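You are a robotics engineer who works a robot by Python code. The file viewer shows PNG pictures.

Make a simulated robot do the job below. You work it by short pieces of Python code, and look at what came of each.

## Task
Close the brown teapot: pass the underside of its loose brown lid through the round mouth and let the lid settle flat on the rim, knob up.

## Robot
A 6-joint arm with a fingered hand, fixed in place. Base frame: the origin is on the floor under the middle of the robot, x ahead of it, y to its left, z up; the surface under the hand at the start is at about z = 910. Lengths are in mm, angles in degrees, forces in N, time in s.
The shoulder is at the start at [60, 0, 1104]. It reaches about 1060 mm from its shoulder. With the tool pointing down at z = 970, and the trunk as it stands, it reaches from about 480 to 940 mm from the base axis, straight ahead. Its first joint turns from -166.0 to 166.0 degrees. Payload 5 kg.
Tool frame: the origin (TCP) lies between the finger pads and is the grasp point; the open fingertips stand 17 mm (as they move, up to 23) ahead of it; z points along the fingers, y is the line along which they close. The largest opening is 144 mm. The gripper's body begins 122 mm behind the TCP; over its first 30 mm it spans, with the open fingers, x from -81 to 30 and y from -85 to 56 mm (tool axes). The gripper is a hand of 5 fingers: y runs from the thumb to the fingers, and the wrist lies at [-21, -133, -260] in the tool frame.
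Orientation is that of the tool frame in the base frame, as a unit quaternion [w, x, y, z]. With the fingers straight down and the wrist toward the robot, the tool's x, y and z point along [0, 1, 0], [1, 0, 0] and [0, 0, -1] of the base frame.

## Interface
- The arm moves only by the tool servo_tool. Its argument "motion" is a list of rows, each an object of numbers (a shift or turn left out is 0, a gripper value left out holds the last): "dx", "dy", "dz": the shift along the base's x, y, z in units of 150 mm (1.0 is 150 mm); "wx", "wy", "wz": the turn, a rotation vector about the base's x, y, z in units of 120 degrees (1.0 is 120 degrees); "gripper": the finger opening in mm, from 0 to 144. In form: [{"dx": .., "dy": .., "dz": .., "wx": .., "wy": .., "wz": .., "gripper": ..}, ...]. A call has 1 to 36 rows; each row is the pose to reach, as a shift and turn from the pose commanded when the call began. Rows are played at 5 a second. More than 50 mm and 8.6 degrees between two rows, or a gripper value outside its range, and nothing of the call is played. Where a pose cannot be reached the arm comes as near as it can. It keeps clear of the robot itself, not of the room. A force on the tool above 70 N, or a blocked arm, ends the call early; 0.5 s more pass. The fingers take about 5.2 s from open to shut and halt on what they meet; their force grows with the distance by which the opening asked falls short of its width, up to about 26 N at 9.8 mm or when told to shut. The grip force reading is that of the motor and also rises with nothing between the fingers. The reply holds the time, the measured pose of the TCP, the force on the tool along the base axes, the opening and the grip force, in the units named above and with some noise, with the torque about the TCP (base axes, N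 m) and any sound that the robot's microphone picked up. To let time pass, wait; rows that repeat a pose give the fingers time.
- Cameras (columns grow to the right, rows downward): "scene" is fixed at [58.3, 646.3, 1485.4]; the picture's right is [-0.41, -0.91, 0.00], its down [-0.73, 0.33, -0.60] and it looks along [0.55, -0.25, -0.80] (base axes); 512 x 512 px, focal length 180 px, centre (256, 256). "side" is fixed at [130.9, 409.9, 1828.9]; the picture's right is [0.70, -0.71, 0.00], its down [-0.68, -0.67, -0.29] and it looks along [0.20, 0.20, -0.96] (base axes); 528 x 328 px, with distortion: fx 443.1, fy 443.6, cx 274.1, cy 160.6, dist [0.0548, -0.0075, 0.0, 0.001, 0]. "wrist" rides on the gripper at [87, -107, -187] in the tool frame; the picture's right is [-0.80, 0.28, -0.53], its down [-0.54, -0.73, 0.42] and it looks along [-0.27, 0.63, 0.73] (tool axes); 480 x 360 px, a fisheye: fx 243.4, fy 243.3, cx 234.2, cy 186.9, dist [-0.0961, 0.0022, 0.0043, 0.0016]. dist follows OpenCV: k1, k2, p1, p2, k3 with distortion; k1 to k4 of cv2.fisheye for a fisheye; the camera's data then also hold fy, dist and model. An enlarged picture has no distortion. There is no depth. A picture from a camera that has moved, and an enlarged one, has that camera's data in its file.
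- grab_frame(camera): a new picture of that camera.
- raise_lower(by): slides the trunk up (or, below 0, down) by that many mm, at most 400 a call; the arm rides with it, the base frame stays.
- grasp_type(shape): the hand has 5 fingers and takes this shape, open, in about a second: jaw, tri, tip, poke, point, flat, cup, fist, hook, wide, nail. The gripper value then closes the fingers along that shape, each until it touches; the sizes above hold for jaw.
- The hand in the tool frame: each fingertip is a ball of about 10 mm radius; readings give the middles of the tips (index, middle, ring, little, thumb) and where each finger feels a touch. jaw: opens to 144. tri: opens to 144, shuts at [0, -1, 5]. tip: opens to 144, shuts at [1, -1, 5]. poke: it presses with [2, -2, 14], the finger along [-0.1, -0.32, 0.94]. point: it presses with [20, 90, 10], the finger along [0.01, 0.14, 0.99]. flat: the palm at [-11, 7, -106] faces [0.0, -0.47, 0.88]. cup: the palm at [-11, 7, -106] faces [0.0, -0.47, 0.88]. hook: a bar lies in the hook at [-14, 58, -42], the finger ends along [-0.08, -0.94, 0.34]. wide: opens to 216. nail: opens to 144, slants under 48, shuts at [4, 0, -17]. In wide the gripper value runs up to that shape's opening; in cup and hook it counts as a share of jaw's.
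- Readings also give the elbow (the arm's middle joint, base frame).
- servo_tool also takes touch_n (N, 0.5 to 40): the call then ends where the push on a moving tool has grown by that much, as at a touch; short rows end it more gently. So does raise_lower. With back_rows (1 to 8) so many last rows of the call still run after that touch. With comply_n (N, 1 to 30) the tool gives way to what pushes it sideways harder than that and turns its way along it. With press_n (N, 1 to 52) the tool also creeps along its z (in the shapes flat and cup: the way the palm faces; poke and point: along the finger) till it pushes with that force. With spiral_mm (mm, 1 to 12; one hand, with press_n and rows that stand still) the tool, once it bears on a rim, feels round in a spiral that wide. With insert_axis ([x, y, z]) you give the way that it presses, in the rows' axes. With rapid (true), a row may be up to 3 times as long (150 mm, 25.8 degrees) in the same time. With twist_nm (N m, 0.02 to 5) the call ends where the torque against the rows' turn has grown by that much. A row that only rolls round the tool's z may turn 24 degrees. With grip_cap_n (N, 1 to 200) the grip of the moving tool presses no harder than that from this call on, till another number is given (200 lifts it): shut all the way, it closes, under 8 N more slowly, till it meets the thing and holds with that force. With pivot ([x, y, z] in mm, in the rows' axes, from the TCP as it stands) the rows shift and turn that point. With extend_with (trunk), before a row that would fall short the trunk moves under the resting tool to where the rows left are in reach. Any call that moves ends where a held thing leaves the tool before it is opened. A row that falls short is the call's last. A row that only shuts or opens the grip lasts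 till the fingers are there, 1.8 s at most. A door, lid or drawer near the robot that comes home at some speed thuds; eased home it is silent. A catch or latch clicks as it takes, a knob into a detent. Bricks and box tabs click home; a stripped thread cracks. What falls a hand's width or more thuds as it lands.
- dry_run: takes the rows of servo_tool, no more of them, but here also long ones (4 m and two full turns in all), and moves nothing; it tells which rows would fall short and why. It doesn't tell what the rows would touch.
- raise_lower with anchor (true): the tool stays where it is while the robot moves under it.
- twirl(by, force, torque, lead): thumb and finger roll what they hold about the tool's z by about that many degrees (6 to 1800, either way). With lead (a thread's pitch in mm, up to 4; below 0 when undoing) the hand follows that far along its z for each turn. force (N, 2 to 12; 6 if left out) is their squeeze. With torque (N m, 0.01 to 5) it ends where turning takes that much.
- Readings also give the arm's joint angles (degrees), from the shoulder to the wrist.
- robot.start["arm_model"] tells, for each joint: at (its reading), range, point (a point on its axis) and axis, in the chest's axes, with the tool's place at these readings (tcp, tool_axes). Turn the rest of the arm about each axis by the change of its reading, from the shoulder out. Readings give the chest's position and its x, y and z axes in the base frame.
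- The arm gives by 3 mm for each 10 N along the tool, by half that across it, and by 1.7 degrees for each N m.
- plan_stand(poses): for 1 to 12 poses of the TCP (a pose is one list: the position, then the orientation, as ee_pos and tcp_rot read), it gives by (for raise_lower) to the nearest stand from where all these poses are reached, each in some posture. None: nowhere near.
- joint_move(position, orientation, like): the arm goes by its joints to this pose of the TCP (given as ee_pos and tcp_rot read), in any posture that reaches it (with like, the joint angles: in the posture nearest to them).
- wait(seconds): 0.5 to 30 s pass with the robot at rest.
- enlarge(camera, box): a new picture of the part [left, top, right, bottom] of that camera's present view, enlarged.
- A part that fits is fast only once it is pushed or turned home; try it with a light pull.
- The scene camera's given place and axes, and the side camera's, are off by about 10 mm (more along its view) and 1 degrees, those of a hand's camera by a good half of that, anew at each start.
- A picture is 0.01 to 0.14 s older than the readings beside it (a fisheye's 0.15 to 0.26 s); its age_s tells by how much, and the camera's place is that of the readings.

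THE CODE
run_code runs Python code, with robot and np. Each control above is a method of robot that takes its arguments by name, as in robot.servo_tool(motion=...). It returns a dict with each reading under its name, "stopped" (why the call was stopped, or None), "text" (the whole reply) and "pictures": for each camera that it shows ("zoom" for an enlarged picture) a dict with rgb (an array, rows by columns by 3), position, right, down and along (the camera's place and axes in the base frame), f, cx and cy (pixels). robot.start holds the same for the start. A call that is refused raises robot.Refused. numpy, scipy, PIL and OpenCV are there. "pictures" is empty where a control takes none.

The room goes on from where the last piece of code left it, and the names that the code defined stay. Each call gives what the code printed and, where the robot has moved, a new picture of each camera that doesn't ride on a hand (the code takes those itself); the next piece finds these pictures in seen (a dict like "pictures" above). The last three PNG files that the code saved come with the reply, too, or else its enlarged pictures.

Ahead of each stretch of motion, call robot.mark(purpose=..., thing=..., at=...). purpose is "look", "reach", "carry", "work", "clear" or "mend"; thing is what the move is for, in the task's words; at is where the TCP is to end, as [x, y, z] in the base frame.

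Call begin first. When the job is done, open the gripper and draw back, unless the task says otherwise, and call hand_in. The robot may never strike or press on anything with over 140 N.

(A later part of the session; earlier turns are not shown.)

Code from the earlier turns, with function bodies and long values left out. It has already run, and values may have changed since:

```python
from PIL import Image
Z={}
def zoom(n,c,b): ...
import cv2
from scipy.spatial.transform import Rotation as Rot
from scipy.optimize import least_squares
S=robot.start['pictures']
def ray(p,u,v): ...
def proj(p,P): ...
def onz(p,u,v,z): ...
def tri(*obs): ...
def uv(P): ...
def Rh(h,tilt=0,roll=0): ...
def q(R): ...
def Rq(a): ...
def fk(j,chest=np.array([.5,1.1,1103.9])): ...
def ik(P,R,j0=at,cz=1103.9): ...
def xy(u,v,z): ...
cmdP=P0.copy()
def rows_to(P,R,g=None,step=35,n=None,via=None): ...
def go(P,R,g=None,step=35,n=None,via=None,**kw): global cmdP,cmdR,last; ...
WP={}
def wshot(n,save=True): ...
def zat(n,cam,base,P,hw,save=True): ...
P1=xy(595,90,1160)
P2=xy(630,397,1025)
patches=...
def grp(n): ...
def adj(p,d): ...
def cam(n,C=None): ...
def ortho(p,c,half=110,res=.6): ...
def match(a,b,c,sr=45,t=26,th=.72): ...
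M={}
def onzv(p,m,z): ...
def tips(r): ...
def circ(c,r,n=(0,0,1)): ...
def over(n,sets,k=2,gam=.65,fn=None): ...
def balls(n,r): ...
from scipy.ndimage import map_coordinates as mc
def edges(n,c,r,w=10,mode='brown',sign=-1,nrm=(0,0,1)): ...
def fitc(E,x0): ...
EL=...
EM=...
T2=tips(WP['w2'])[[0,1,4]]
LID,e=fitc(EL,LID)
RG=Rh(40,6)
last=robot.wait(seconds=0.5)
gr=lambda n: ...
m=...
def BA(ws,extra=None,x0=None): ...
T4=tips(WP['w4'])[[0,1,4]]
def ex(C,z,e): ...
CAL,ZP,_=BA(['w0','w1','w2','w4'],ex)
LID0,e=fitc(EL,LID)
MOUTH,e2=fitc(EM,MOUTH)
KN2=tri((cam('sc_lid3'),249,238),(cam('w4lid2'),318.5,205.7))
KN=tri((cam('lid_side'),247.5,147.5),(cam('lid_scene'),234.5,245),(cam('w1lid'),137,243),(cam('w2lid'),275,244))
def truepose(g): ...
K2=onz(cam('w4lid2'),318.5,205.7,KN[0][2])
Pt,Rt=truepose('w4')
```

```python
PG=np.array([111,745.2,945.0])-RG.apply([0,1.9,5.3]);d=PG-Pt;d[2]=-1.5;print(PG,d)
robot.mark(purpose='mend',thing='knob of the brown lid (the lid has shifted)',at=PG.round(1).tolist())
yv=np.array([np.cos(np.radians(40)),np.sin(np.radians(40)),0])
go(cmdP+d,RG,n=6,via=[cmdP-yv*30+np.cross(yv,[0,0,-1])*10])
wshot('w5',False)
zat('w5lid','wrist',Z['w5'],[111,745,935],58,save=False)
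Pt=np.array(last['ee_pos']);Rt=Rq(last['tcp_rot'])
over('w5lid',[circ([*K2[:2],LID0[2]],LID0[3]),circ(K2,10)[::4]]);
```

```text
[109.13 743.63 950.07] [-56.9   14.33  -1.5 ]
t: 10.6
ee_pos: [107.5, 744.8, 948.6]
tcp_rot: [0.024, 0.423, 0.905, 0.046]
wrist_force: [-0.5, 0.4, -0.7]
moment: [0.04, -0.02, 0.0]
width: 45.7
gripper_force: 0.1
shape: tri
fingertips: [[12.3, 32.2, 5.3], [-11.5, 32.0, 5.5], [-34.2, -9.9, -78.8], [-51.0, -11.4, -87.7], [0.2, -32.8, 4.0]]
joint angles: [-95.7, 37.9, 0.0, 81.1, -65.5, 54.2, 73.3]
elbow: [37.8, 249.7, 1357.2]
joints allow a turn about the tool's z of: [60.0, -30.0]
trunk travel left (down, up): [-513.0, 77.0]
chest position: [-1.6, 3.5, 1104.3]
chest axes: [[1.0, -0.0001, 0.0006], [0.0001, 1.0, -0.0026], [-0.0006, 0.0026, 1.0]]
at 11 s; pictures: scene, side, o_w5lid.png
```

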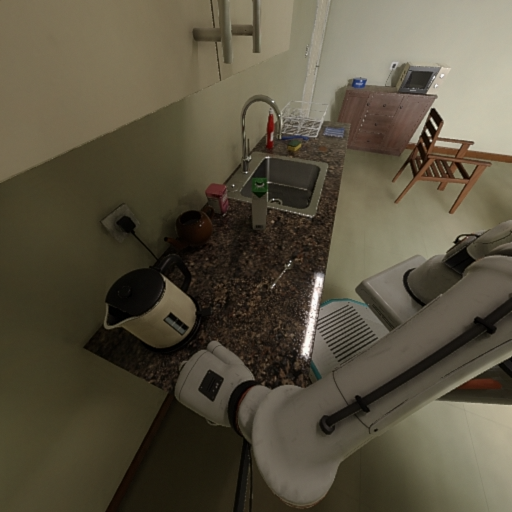

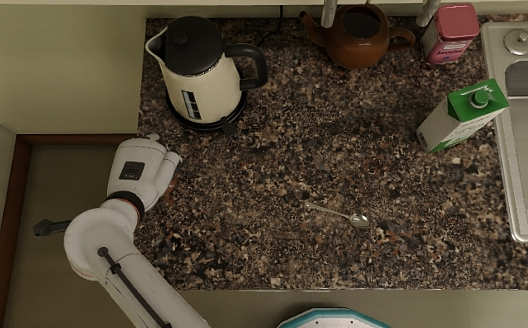

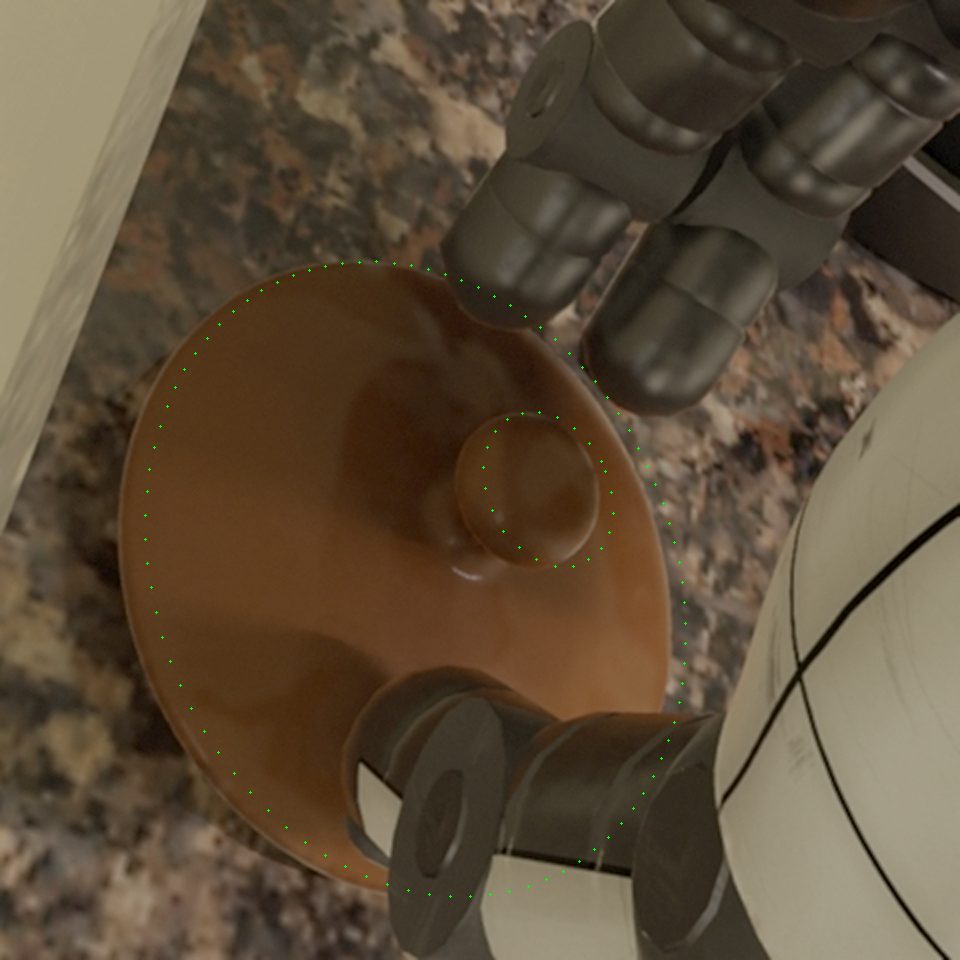

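```python
k=onz(cam('w5lid'),263.5,245,946.9);kt=Rt.inv().apply(k-Pt);print(k,kt)
if abs(kt[0])<2.5 and abs(kt[1]-1.9)<3:
    robot.mark(purpose='reach',thing='knob of the brown lid',at=cmdP.round(1).tolist())
    last=robot.servo_tool(motion=[{'gripper':20},{'gripper':0},{'gripper':0}],grip_cap_n=12);print(last['text'])
    wshot('w6',False);zat('w6lid','wrist',Z['w6'],[111,745,935],58,save=False);over('w6lid',[circ([*k[:2],LID0[2]],LID0[3])]);
```

```text
[107.53 746.19 946.9 ] [1.05 0.74 1.78]
t: 13.3
ee_pos: [108.0, 744.5, 949.0]
tcp_rot: [0.023, 0.423, 0.905, 0.047]
wrist_force: [-0.2, 0.1, -1.0]
mean force: [0.15, 0.27, 0.09]
moment: [0.0, -0.01, 0.01]
width: 10.6
gripper_force: 9.5
shape: tri
fingertips: [[11.6, 12.5, 5.3], [-12.3, 15.0, 6.1], [-35.3, -8.7, -88.0], [-52.6, -9.0, -96.1], [0.3, -18.2, 4.8]]
touch: [[5.5, 8.2, 5.3], [-9.0, 7.5, 4.8], -, -, [0.2, -9.5, 5.0]]
joint angles: [-95.6, 37.8, 0.0, 81.2, -65.5, 54.0, 73.4]
elbow: [36.6, 245.4, 1360.2]
joints allow a turn about the tool's z of: [60.0, -30.0]
trunk travel left (down, up): [-513.0, 77.0]
chest position: [-1.5, 3.3, 1104.3]
chest axes: [[1.0, 0.0, 0.0005], [0.0, 1.0, -0.0025], [-0.0005, 0.0025, 1.0]]
at 13 s; pictures: scene, side, o_w6lid.png
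```

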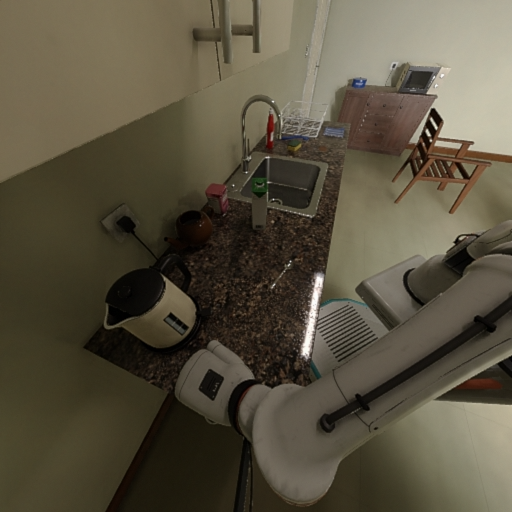

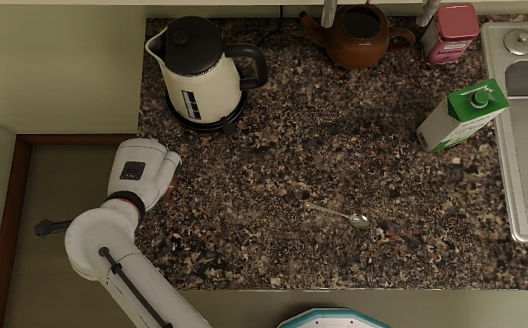

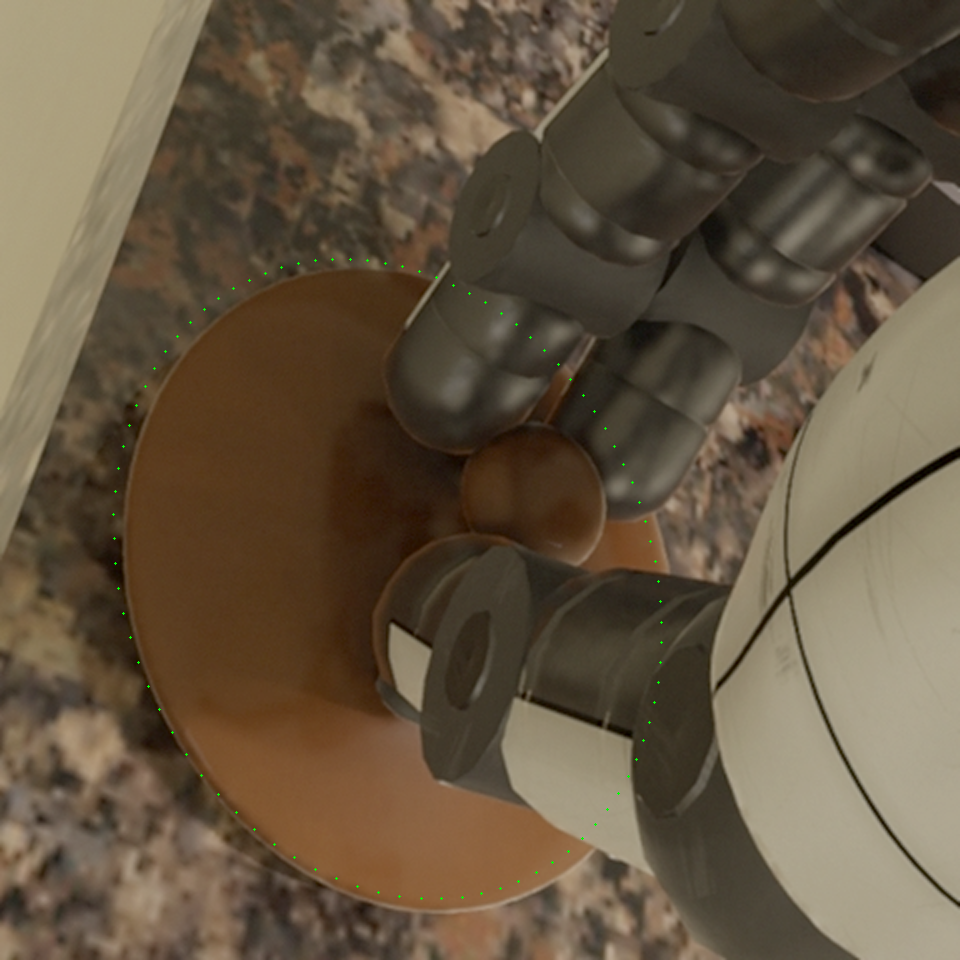

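```python
print(uv(MOUTH[:3]),uv(cmdP))
robot.mark(purpose='carry',thing='brown lid to the teapot',at=[628,654,1058])
RC=Rh(43,6)
go(xy(665,120,1085),RC,step=36,via=[cmdP+[0,0,100],xy(600,300,1085)])
wshot('w7');zat('w7lid','wrist',Z['w7'],np.array(last['ee_pos'])-[0,0,18],58,save=False)
zat('w7pot','wrist',Z['w7'],MOUTH[:3],48,save=False)
zat('sc_lid7','scene',S['scene'],np.array(last['ee_pos'])-[0,0,18],40,save=False)
zat('sc_pot7','scene',S['scene'],MOUTH[:3],35,save=False)
zat('si_pot7','side',S['side'],MOUTH[:3],50,save=False)
c=np.array(last['ee_pos'])-[0,0,28.5]
Image.fromarray(np.hstack([over('w7lid',[circ(c,42.8)],fn=False),over('sc_lid7',[circ(c,42.8)],fn=False)[:960]])).save('a.png')
Image.fromarray(np.hstack([over('w7pot',[circ(MOUTH[:3],38)],fn=False),over('sc_pot7',[circ(MOUTH[:3],38)],fn=False)[:960]])).save('b.png')
```

```text
[ 907.33   18.44 1028.13] [603.02 450.94 947.87]
t: 17.2
ee_pos: [384.1, 554.8, 1086.2]
tcp_rot: [0.019, 0.398, 0.916, 0.047]
wrist_force: [-0.5, -1.1, -1.0]
moment: [0.0, 0.0, 0.0]
width: 9.9
gripper_force: 12.1
shape: tri
fingertips: [[13.4, 11.1, 6.5], [-12.3, 15.0, 6.1], [-36.9, -5.9, -92.7], [-51.9, -8.3, -100.6], [-0.2, -16.9, 3.9]]
touch: [[5.6, 6.7, 4.1], [-8.9, 8.7, 5.4], -, -, [0.3, -8.4, 5.2]]
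joint angles: [-62.5, 7.7, 0.0, 104.2, -35.9, 34.4, 29.8]
elbow: [100.7, 77.0, 1448.0]
joints allow a turn about the tool's z of: [120.0, -10.0]
trunk travel left (down, up): [-513.0, 77.0]
chest position: [1.4, 2.0, 1104.7]
chest axes: [[1.0, 0.0, -0.0003], [0.0, 1.0, -0.0017], [0.0003, 0.0017, 1.0]]
at 17 s; pictures: scene, side, w7.png, a.png, b.png
```

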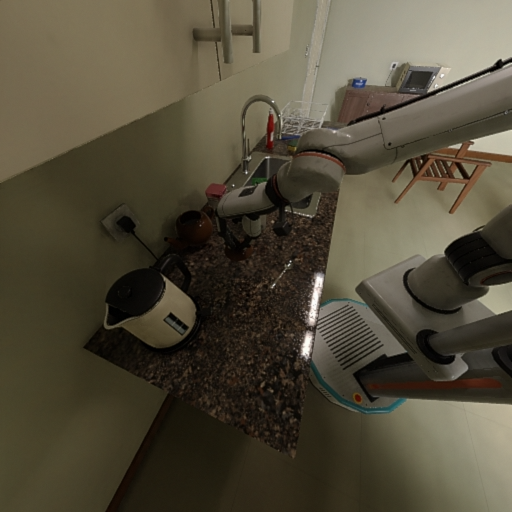

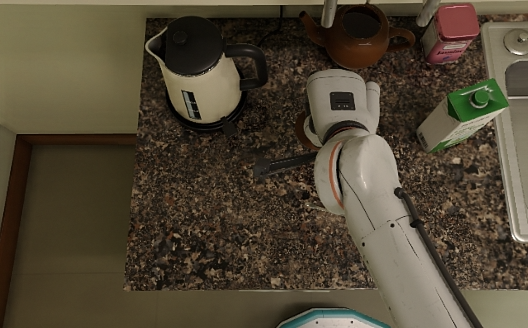

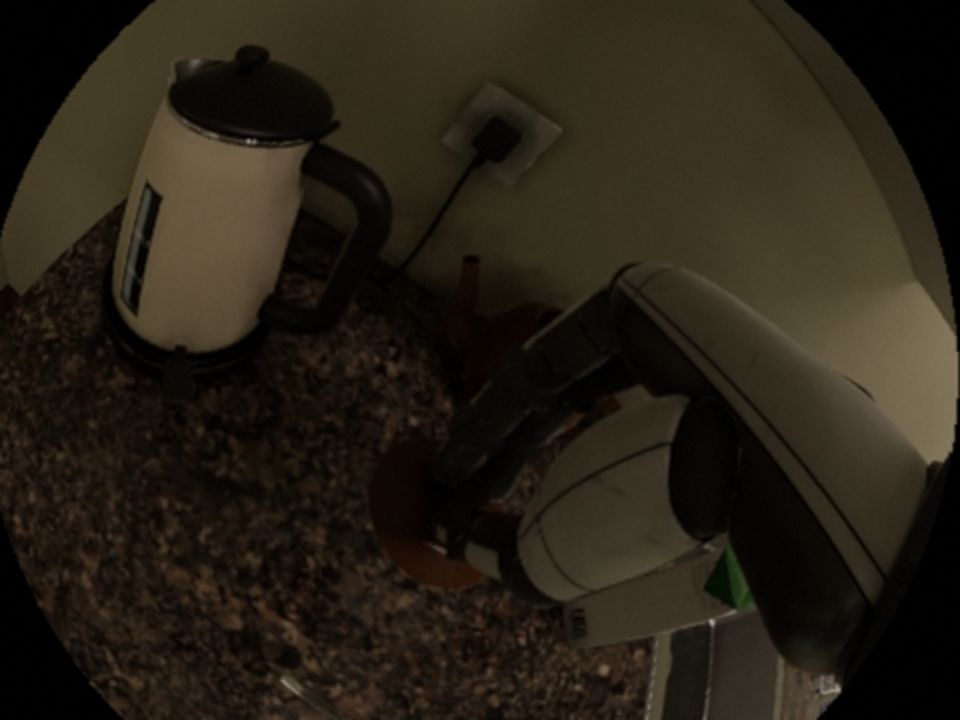

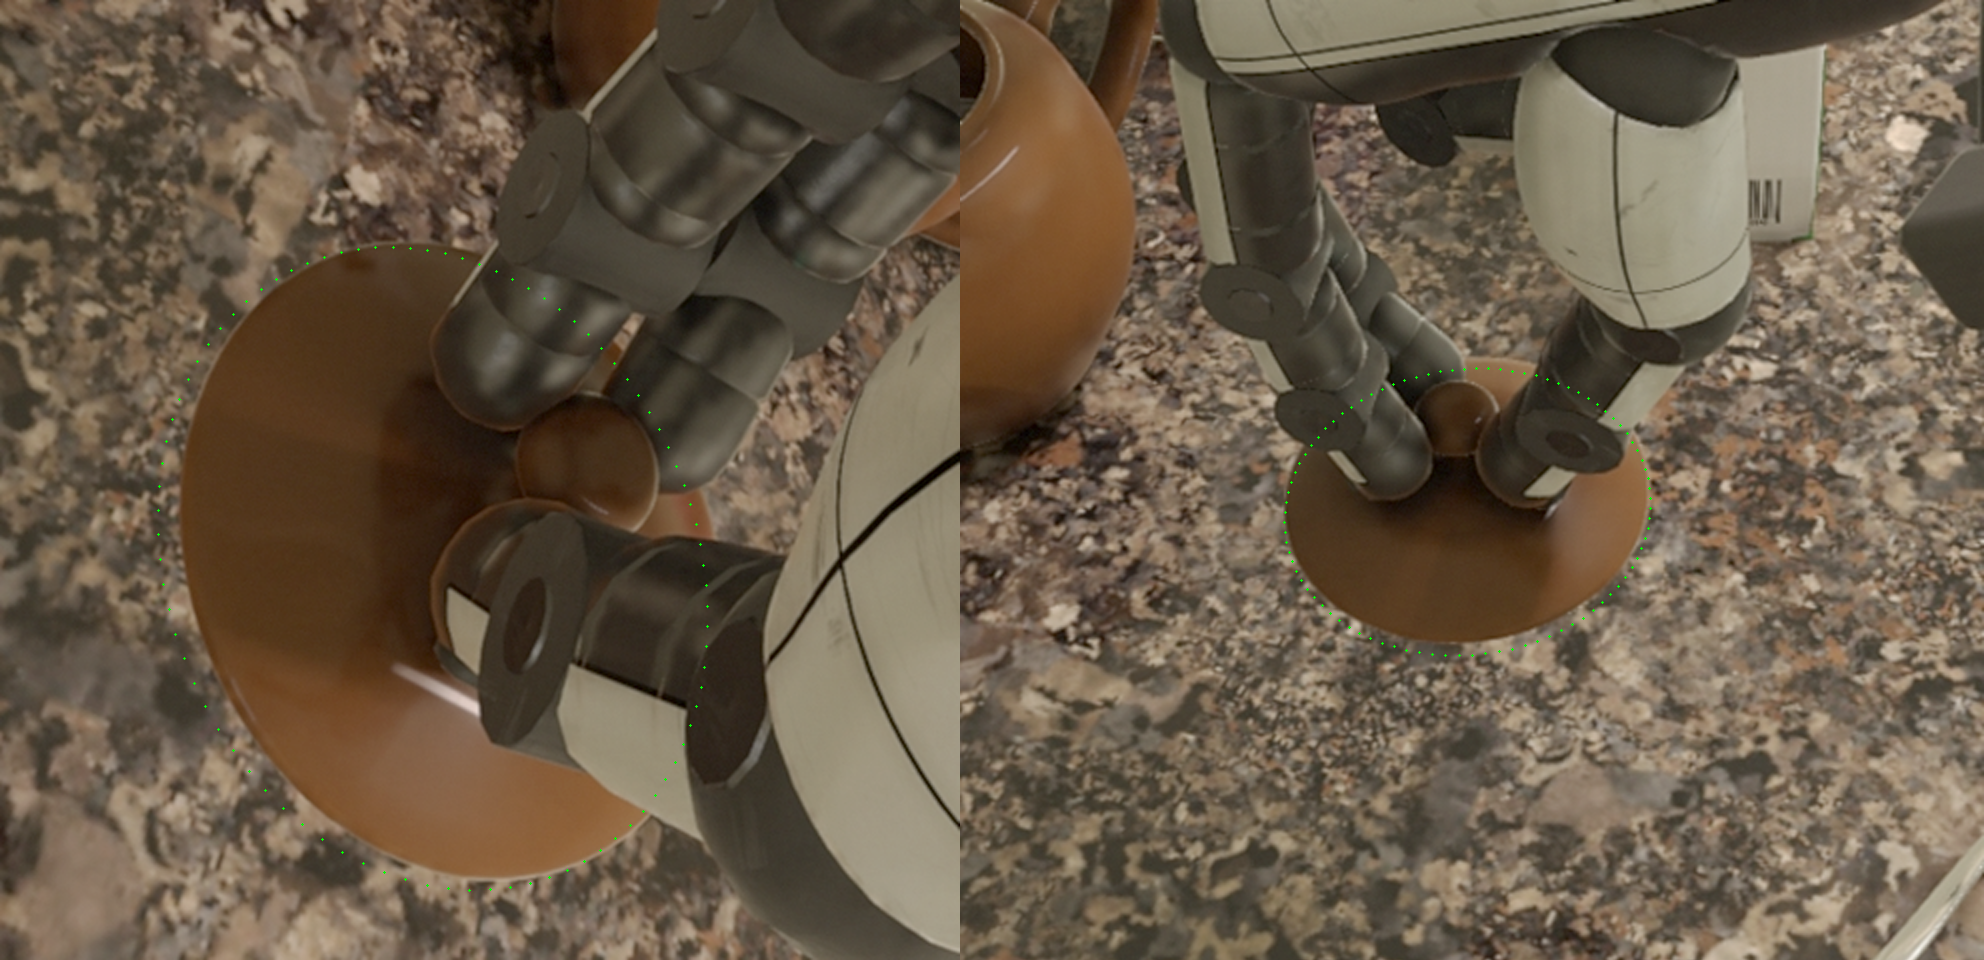

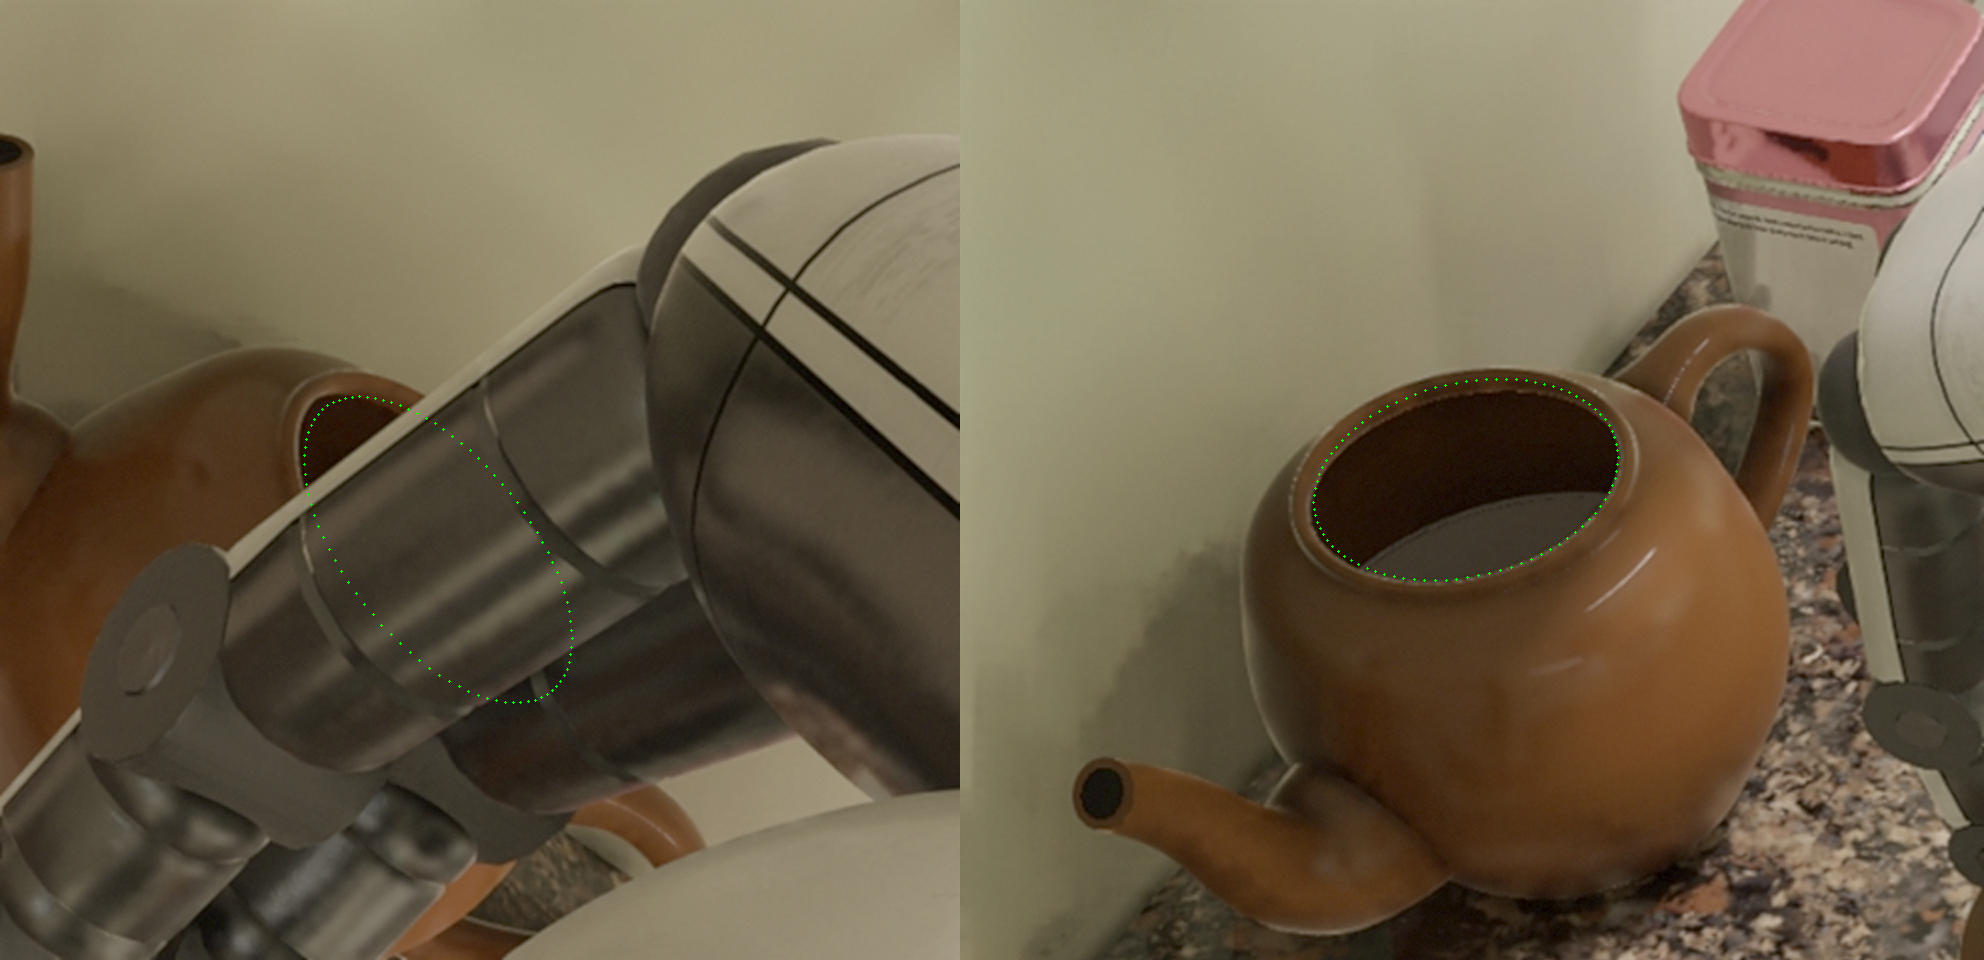

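```python
def locw(g,ids,hw=70):
    MM={}
    for i in ids:
        P=patches[i];a=proj(Z[g],P)[0]
        if 5<a[0]<475 and 5<a[1]<355:
            zat(f'{g}_p{i}','wrist',Z[g],P,hw,save=False)
            for b in('sc','w1'):
                m=match(f'{g}_p{i}',f'{b}_p{i}',P,sr=20)
                if len(m)>=4: MM[(f'{g}_p{i}',f'{b}_p{i}',i)]=m
    def f(x):
        C=dict(CAL);C[g]=x;res=[x/np.array([1.2,1.2,1.2,.13,.13,.13])]
        for (a,b,_),m in MM.items():
            d=(onzv(cam(a,C),m[:,:2],ZP)-onzv(cam(b,C),m[:,2:],ZP))[:,:2].ravel()/.5;res.append(np.sign(d)*np.sqrt(np.log1p(d*d)))
        return np.concatenate(res)
    s=least_squares(f,np.zeros(6));CAL[g]=s.x;print(g,s.x,{k:len(v) for k,v in MM.items()},truepose(g)[0])
locw('w7',[1,2,3,6])
def fitlid(ns,knobs,x0):
    x=np.array(x0,float)
    for w in (14,5):
        E={n:edges(n,x[:3],42.85,w,nrm=(x[3],x[4],1)) for n in ns}
        def f(x):
            nr=np.array([x[3],x[4],1]);nr/=np.linalg.norm(nr);res=[]
            for n,m in E.items():
                p=cam(n);d=np.outer((m[:,0]-p['cx'])/p['f'],p['right'])+np.outer((m[:,1]-p['cy'])/p['f'],p['down'])+p['along']
                X=p['position']+d*(((x[:3]-p['position'])@nr)/(d@nr))[:,None];res.append(np.linalg.norm(X-x[:3],axis=1)-42.85)
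            for n,a in knobs.items(): res+= [(proj(cam(n),x[:3]+26.2*nr)[0]-a)*.25]*8
            return np.concatenate(res)
        x=least_squares(f,x,loss='cauchy',f_scale=.3,x_scale=[1,1,1,.02,.02]).x
    return x
L7=fitlid(['w7lid','sc_lid7'],{'w7lid':(293.5,233),'sc_lid7':(248.5,209)},[386,553,1059,0,0]);print(L7[:3],np.degrees(L7[3:]))
Pt,Rt=truepose('w7');LT=Rt.inv().apply(L7[:3]-Pt);NT=Rt.inv().apply([*L7[3:],1]);print('in tool',LT,NT)
cs=[circ(L7[:3],42.85,(*L7[3:],1))]
Image.fromarray(np.hstack([over('w7lid',cs,fn=False),over('sc_lid7',cs,fn=False)[:960]])).save('a.png')
Wc=Pt+Rt.apply([-21,-133,-260]);print('wrist',uv(Wc))
zat('sc_arm7','scene',S['scene'],Wc,70,save=False);over('sc_arm7',[np.array([Wc+[0,0,d] for d in range(0,101,10)])])
for t in (4,6,8):
    j,e,F=ik(np.array([628,654,1076.]),Rh(43,t));print(t,j,e,uv(F[2][5]),uv(F[2][4]))
print(robot.dry_run(motion=rows_to([628,654,1076],RC,via=[xy(780,40,1082)]))['text'])
```

```text
w7 [ 1.82 -0.28 -0.21 -0.17 -0.17  0.08] {('w7_p1', 'sc_p1', 1): 42, ('w7_p1', 'w1_p1', 1): 53, ('w7_p2', 'sc_p2', 2): 58, ('w7_p2', 'w1_p2', 2): 59, ('w7_p3', 'sc_p3', 3): 12, ('w7_p3', 'w1_p3', 3): 11, ('w7_p6', 'sc_p6', 6): 30, ('w7_p6', 'w1_p6', 6): 62} [ 384.56  553.89 1086.85]
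[ 388.29  553.87 1057.37] [-0.14 -0.01]
in tool [-2.7  -0.17 29.6 ] [ 0.01  0.1  -1.  ]
wrist [ 505.14  103.13 1332.52]
4 [-48.59  52.15   0.    38.41 -20.07  56.92  -7.72] 1.98707481353083e-12 [ 754.66    2.35 1326.25] [ 476.23  -15.12 1328.62]
6 [-48.66  49.24   0.    44.19 -19.05  51.16  -5.3 ] 4.154128739467212e-13 [ 746.03    2.65 1320.82] [ 468.08  -15.12 1337.15]
8 [-48.73  46.85   0.    49.05 -18.36  45.92  -2.97] 3.1754377421075773e-12 [ 737.59    2.95 1315.1 ] [ 460.63  -15.1  1343.42]
every row is in reach
fingertips at the last pose, as now bent (base frame): [[627.0, 670.0, 1072.0], [647.0, 654.0, 1072.0], [640.0, 615.0, 1169.0], [650.0, 601.0, 1176.0], [615.0, 641.0, 1071.0]]
at 17 s; pictures: scene, side, a.png, o_sc_arm7.png
```

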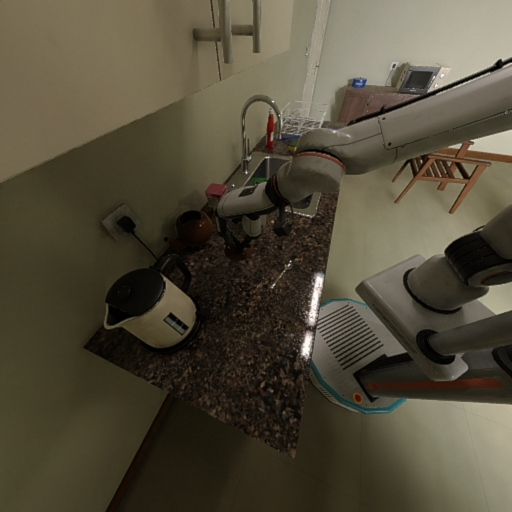

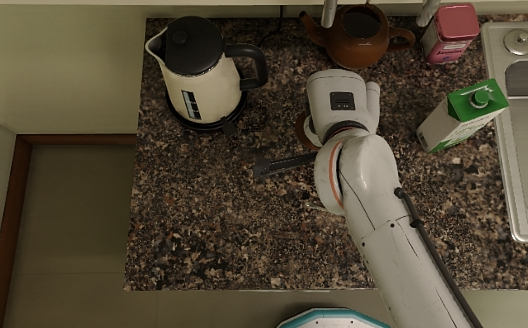

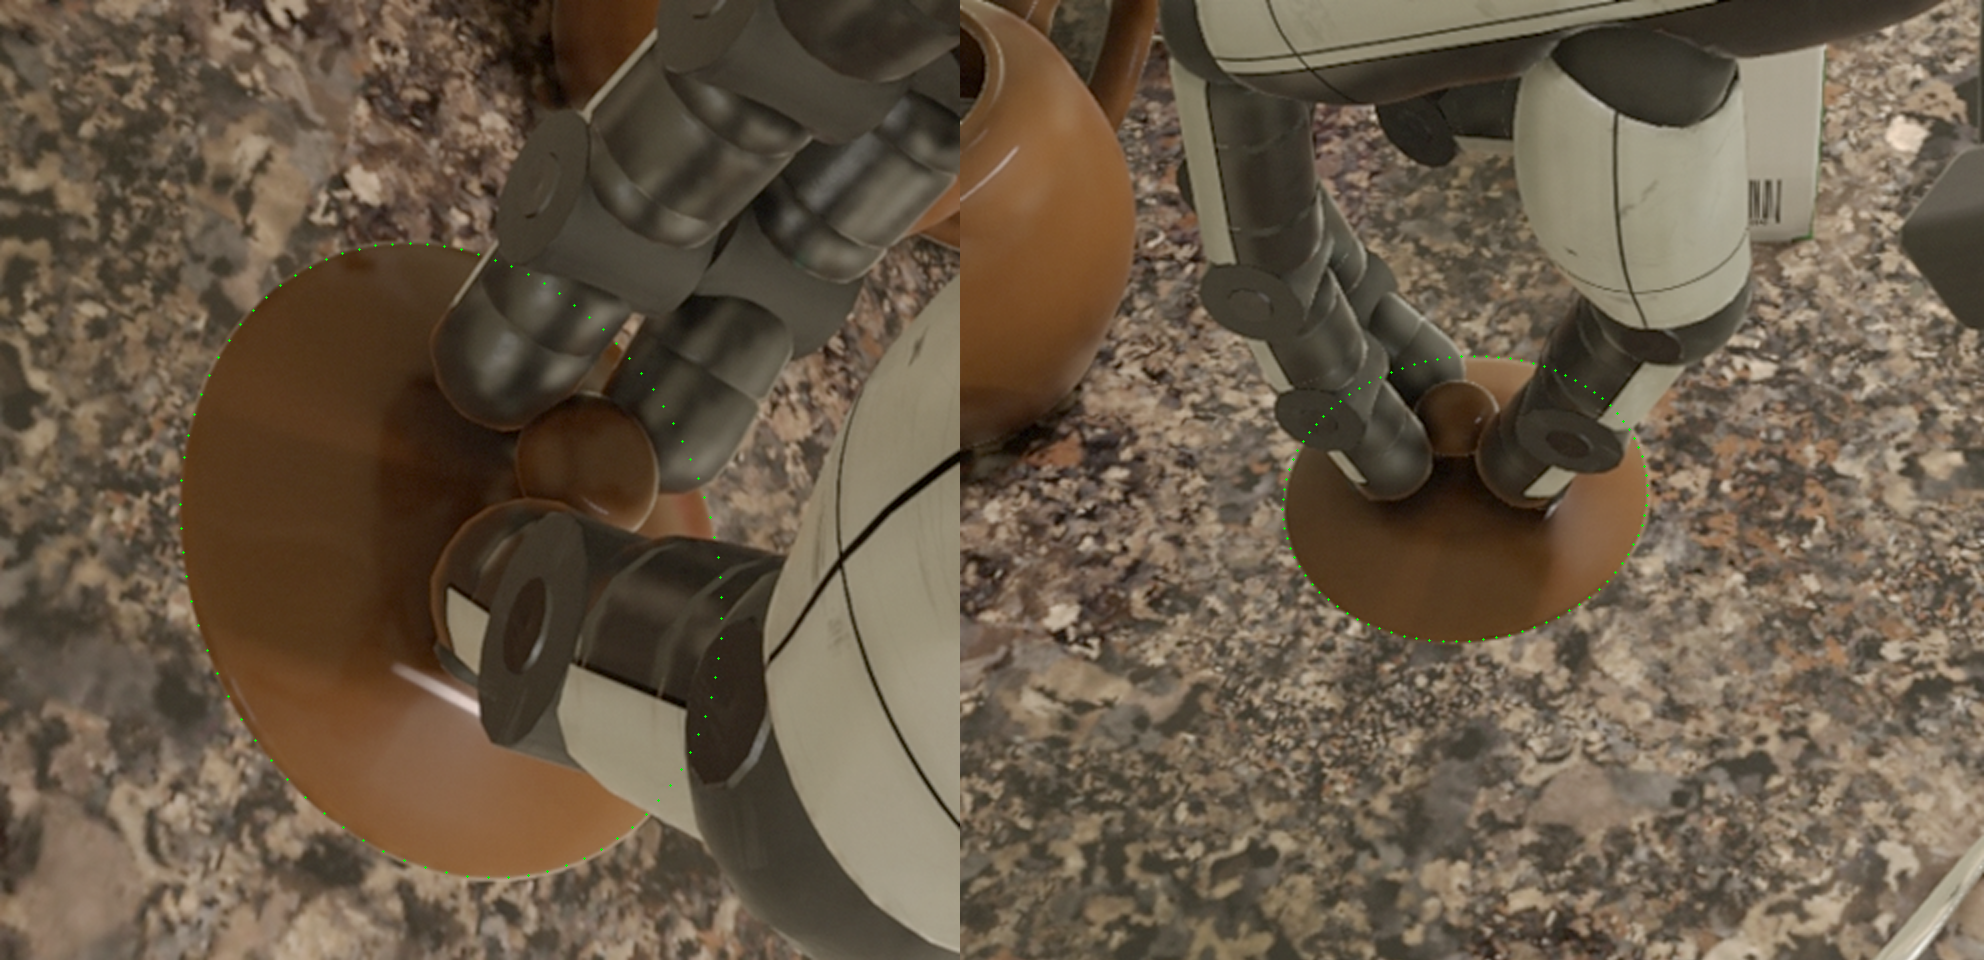

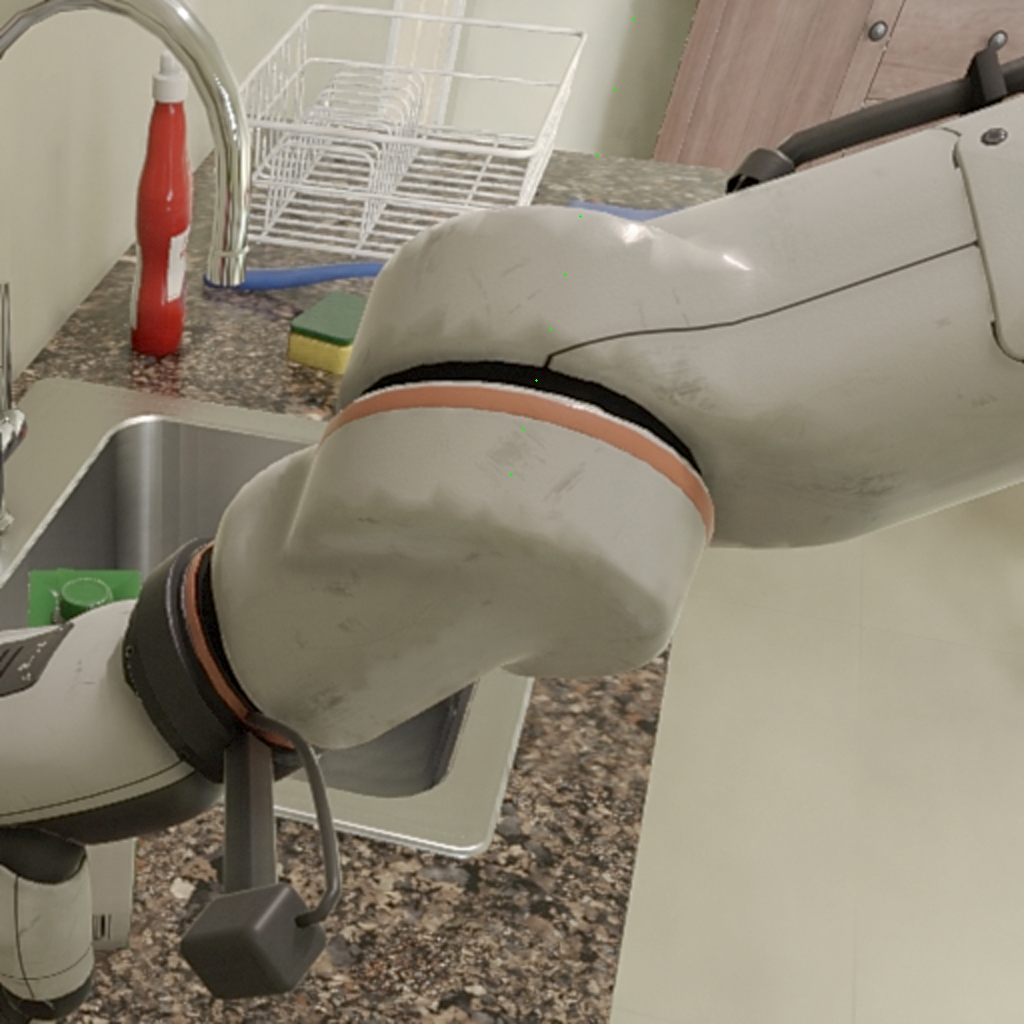

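```python
PH=np.array([*MOUTH[:2],1050.5])-RC.apply(LT);print(PH)
robot.mark(purpose='carry',thing='brown lid to the teapot mouth',at=[float(PH[0]),float(PH[1]),1059])
go(PH,RC,step=28,via=[xy(780,40,1083)])
def look(g):
    wshot(g,False);c=np.array([*MOUTH[:2],1040])
    zat(g+'lid','wrist',Z[g],c,66,save=False);zat('sc_'+g,'scene',S['scene'],c,28,save=False);zat('si_'+g,'side',S['side'],c,50,save=False)
look('w8');locw('w8',[2,3,6],75)
Pt,Rt=truepose('w8');Lc=Pt+Rt.apply(LT);print('lid',Lc,'mouth',MOUTH)
cs=[circ(Lc,42.85,Rt.apply(NT)),circ(MOUTH[:3],38),circ(MOUTH[:3],42.85)[::2]]
over('w8lid',cs);over('sc_w8',cs);over('si_w8',cs);
```

```text
[ 624.55  654.6  1079.95]
t: 20.2
ee_pos: [623.2, 652.6, 1080.4]
tcp_rot: [0.019, 0.398, 0.916, 0.046]
wrist_force: [0.0, 0.4, -1.5]
moment: [0.01, 0.0, 0.01]
width: 10.6
gripper_force: 11.7
shape: tri
fingertips: [[13.2, 11.2, 5.4], [-13.6, 15.1, 5.3], [-36.9, -5.9, -92.7], [-51.9, -8.3, -100.6], [-0.2, -16.9, 3.9]]
touch: [[5.8, 6.5, 4.6], [-9.2, 7.6, 3.7], -, -, [0.6, -8.5, 3.7]]
joint angles: [-48.7, 47.4, 0.0, 46.3, -18.8, 51.0, -5.3]
elbow: [251.1, 216.7, 1316.1]
joints allow a turn about the tool's z of: [40.0, -30.0]
trunk travel left (down, up): [-513.0, 77.0]
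chest position: [1.3, 3.2, 1103.7]
chest axes: [[1.0, 0.0, -0.0011], [0.0, 1.0, -0.0022], [0.0011, 0.0022, 1.0]]
w8 [ 0.31 -0.35  1.56  0.03 -0.02  0.01] {('w8_p2', 'sc_p2', 2): 20, ('w8_p2', 'w1_p2', 2): 19, ('w8_p3', 'sc_p3', 3): 51, ('w8_p3', 'w1_p3', 3): 48, ('w8_p6', 'sc_p6', 6): 32, ('w8_p6', 'w1_p6', 6): 48} [ 624.49  653.35 1079.67]
lid [ 628.32  653.32 1050.2 ] mouth [ 628.54  654.62 1028.13   38.02]
at 20 s; pictures: scene, side, o_w8lid.png, o_sc_w8.png, o_si_w8.png
```

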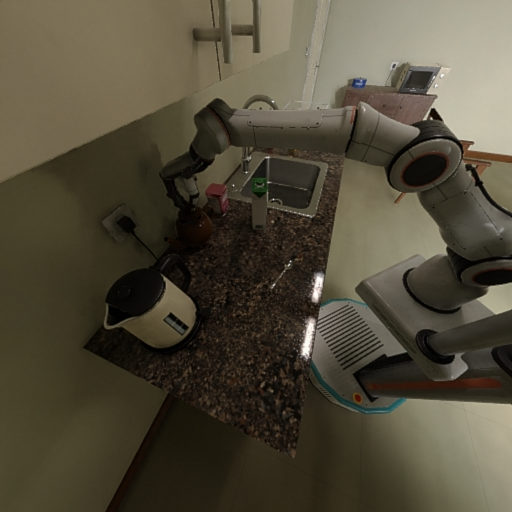

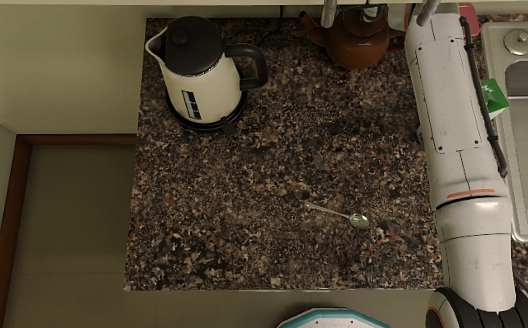

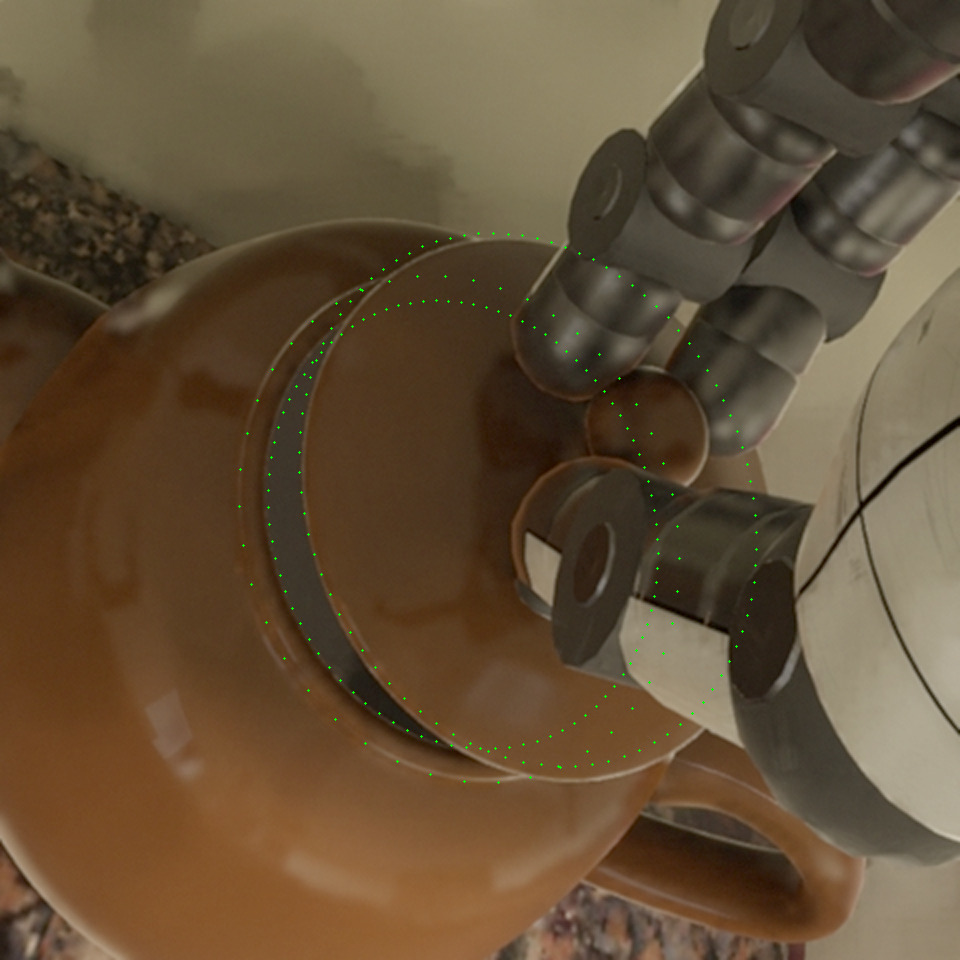

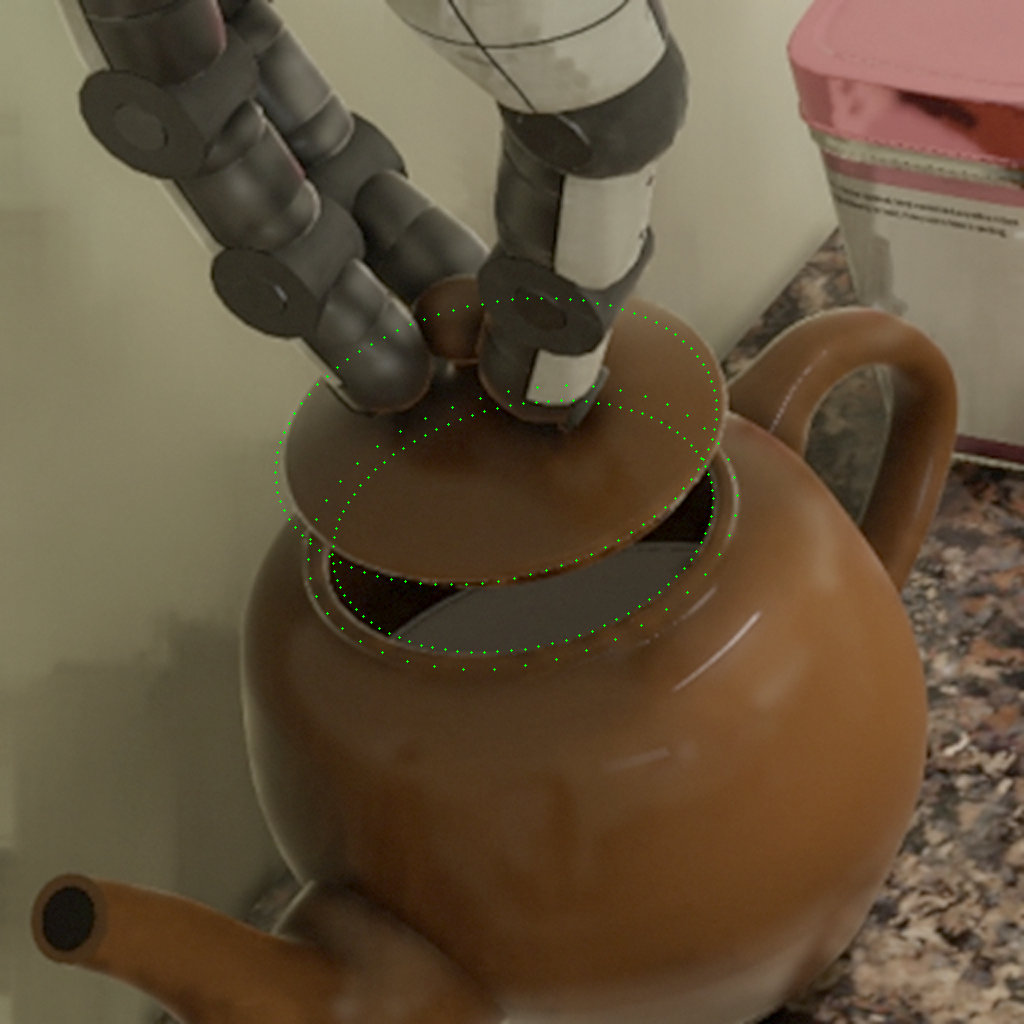

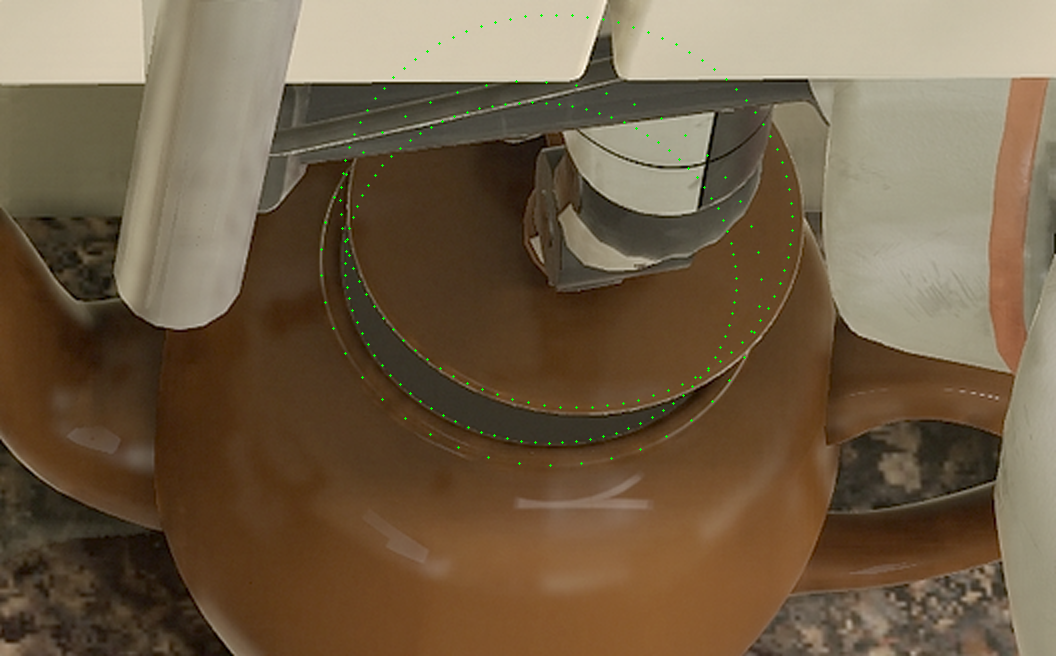

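```python
def ridge(n,c,r,w=6,thr=6):
    p=cam(n);a=proj(p,circ(c,r));t=np.roll(a,-1,0)-np.roll(a,1,0);nn=np.stack([t[:,1],-t[:,0]],1);nn/=np.linalg.norm(nn,axis=1)[:,None]
    I=p['rgb'].astype(float)[...,1:].mean(2);G=cv2.GaussianBlur(I,(0,0),.6);s=np.arange(-w,w,.25);out=[]
    g=lambda L:mc(G,[L[:,1]-.5,L[:,0]-.5],order=1)
    for u,v in zip(a,nn):
        L=u+np.outer(s,v);k=g(L)-np.maximum(g(L+2.5*v),g(L-2.5*v))
        if k.max()>thr: out.append(L[k.argmax()])
    return np.array(out)
ns=['w8lid','sc_w8','si_w8']
x=np.r_[Lc,42.85]
for w in(8,3): E={n:ridge(n,x[:3],x[3],w,3) for n in ns};x,e=fitc(E,x)
L8=x;print('lid',x,e,{k:len(v) for k,v in E.items()})
x=np.r_[MOUTH[:3],42.85]
for w in(4,3): E={n:ridge(n,x[:3],x[3],w,3) for n in ns+['w1pot','pot_scene','si_pot7']};x,e=fitc(E,x)
RIM=x;print('rim',x,e,{k:len(v) for k,v in E.items()})
cs=[circ(L8[:3],L8[3]),circ(RIM[:3],RIM[3])]
over('w8lid',cs);over('si_w8',cs);
```

```text
lid [ 627.83  651.33 1051.17   43.02] 0.1723883468326406 {'w8lid': 53, 'sc_w8': 39, 'si_w8': 55}
rim [ 629.93  655.2  1026.61   43.23] 0.1382896810593408 {'w8lid': 32, 'sc_w8': 30, 'si_w8': 51, 'w1pot': 37, 'pot_scene': 40, 'si_pot7': 65}
at 20 s; pictures: o_w8lid.png, o_si_w8.png
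```

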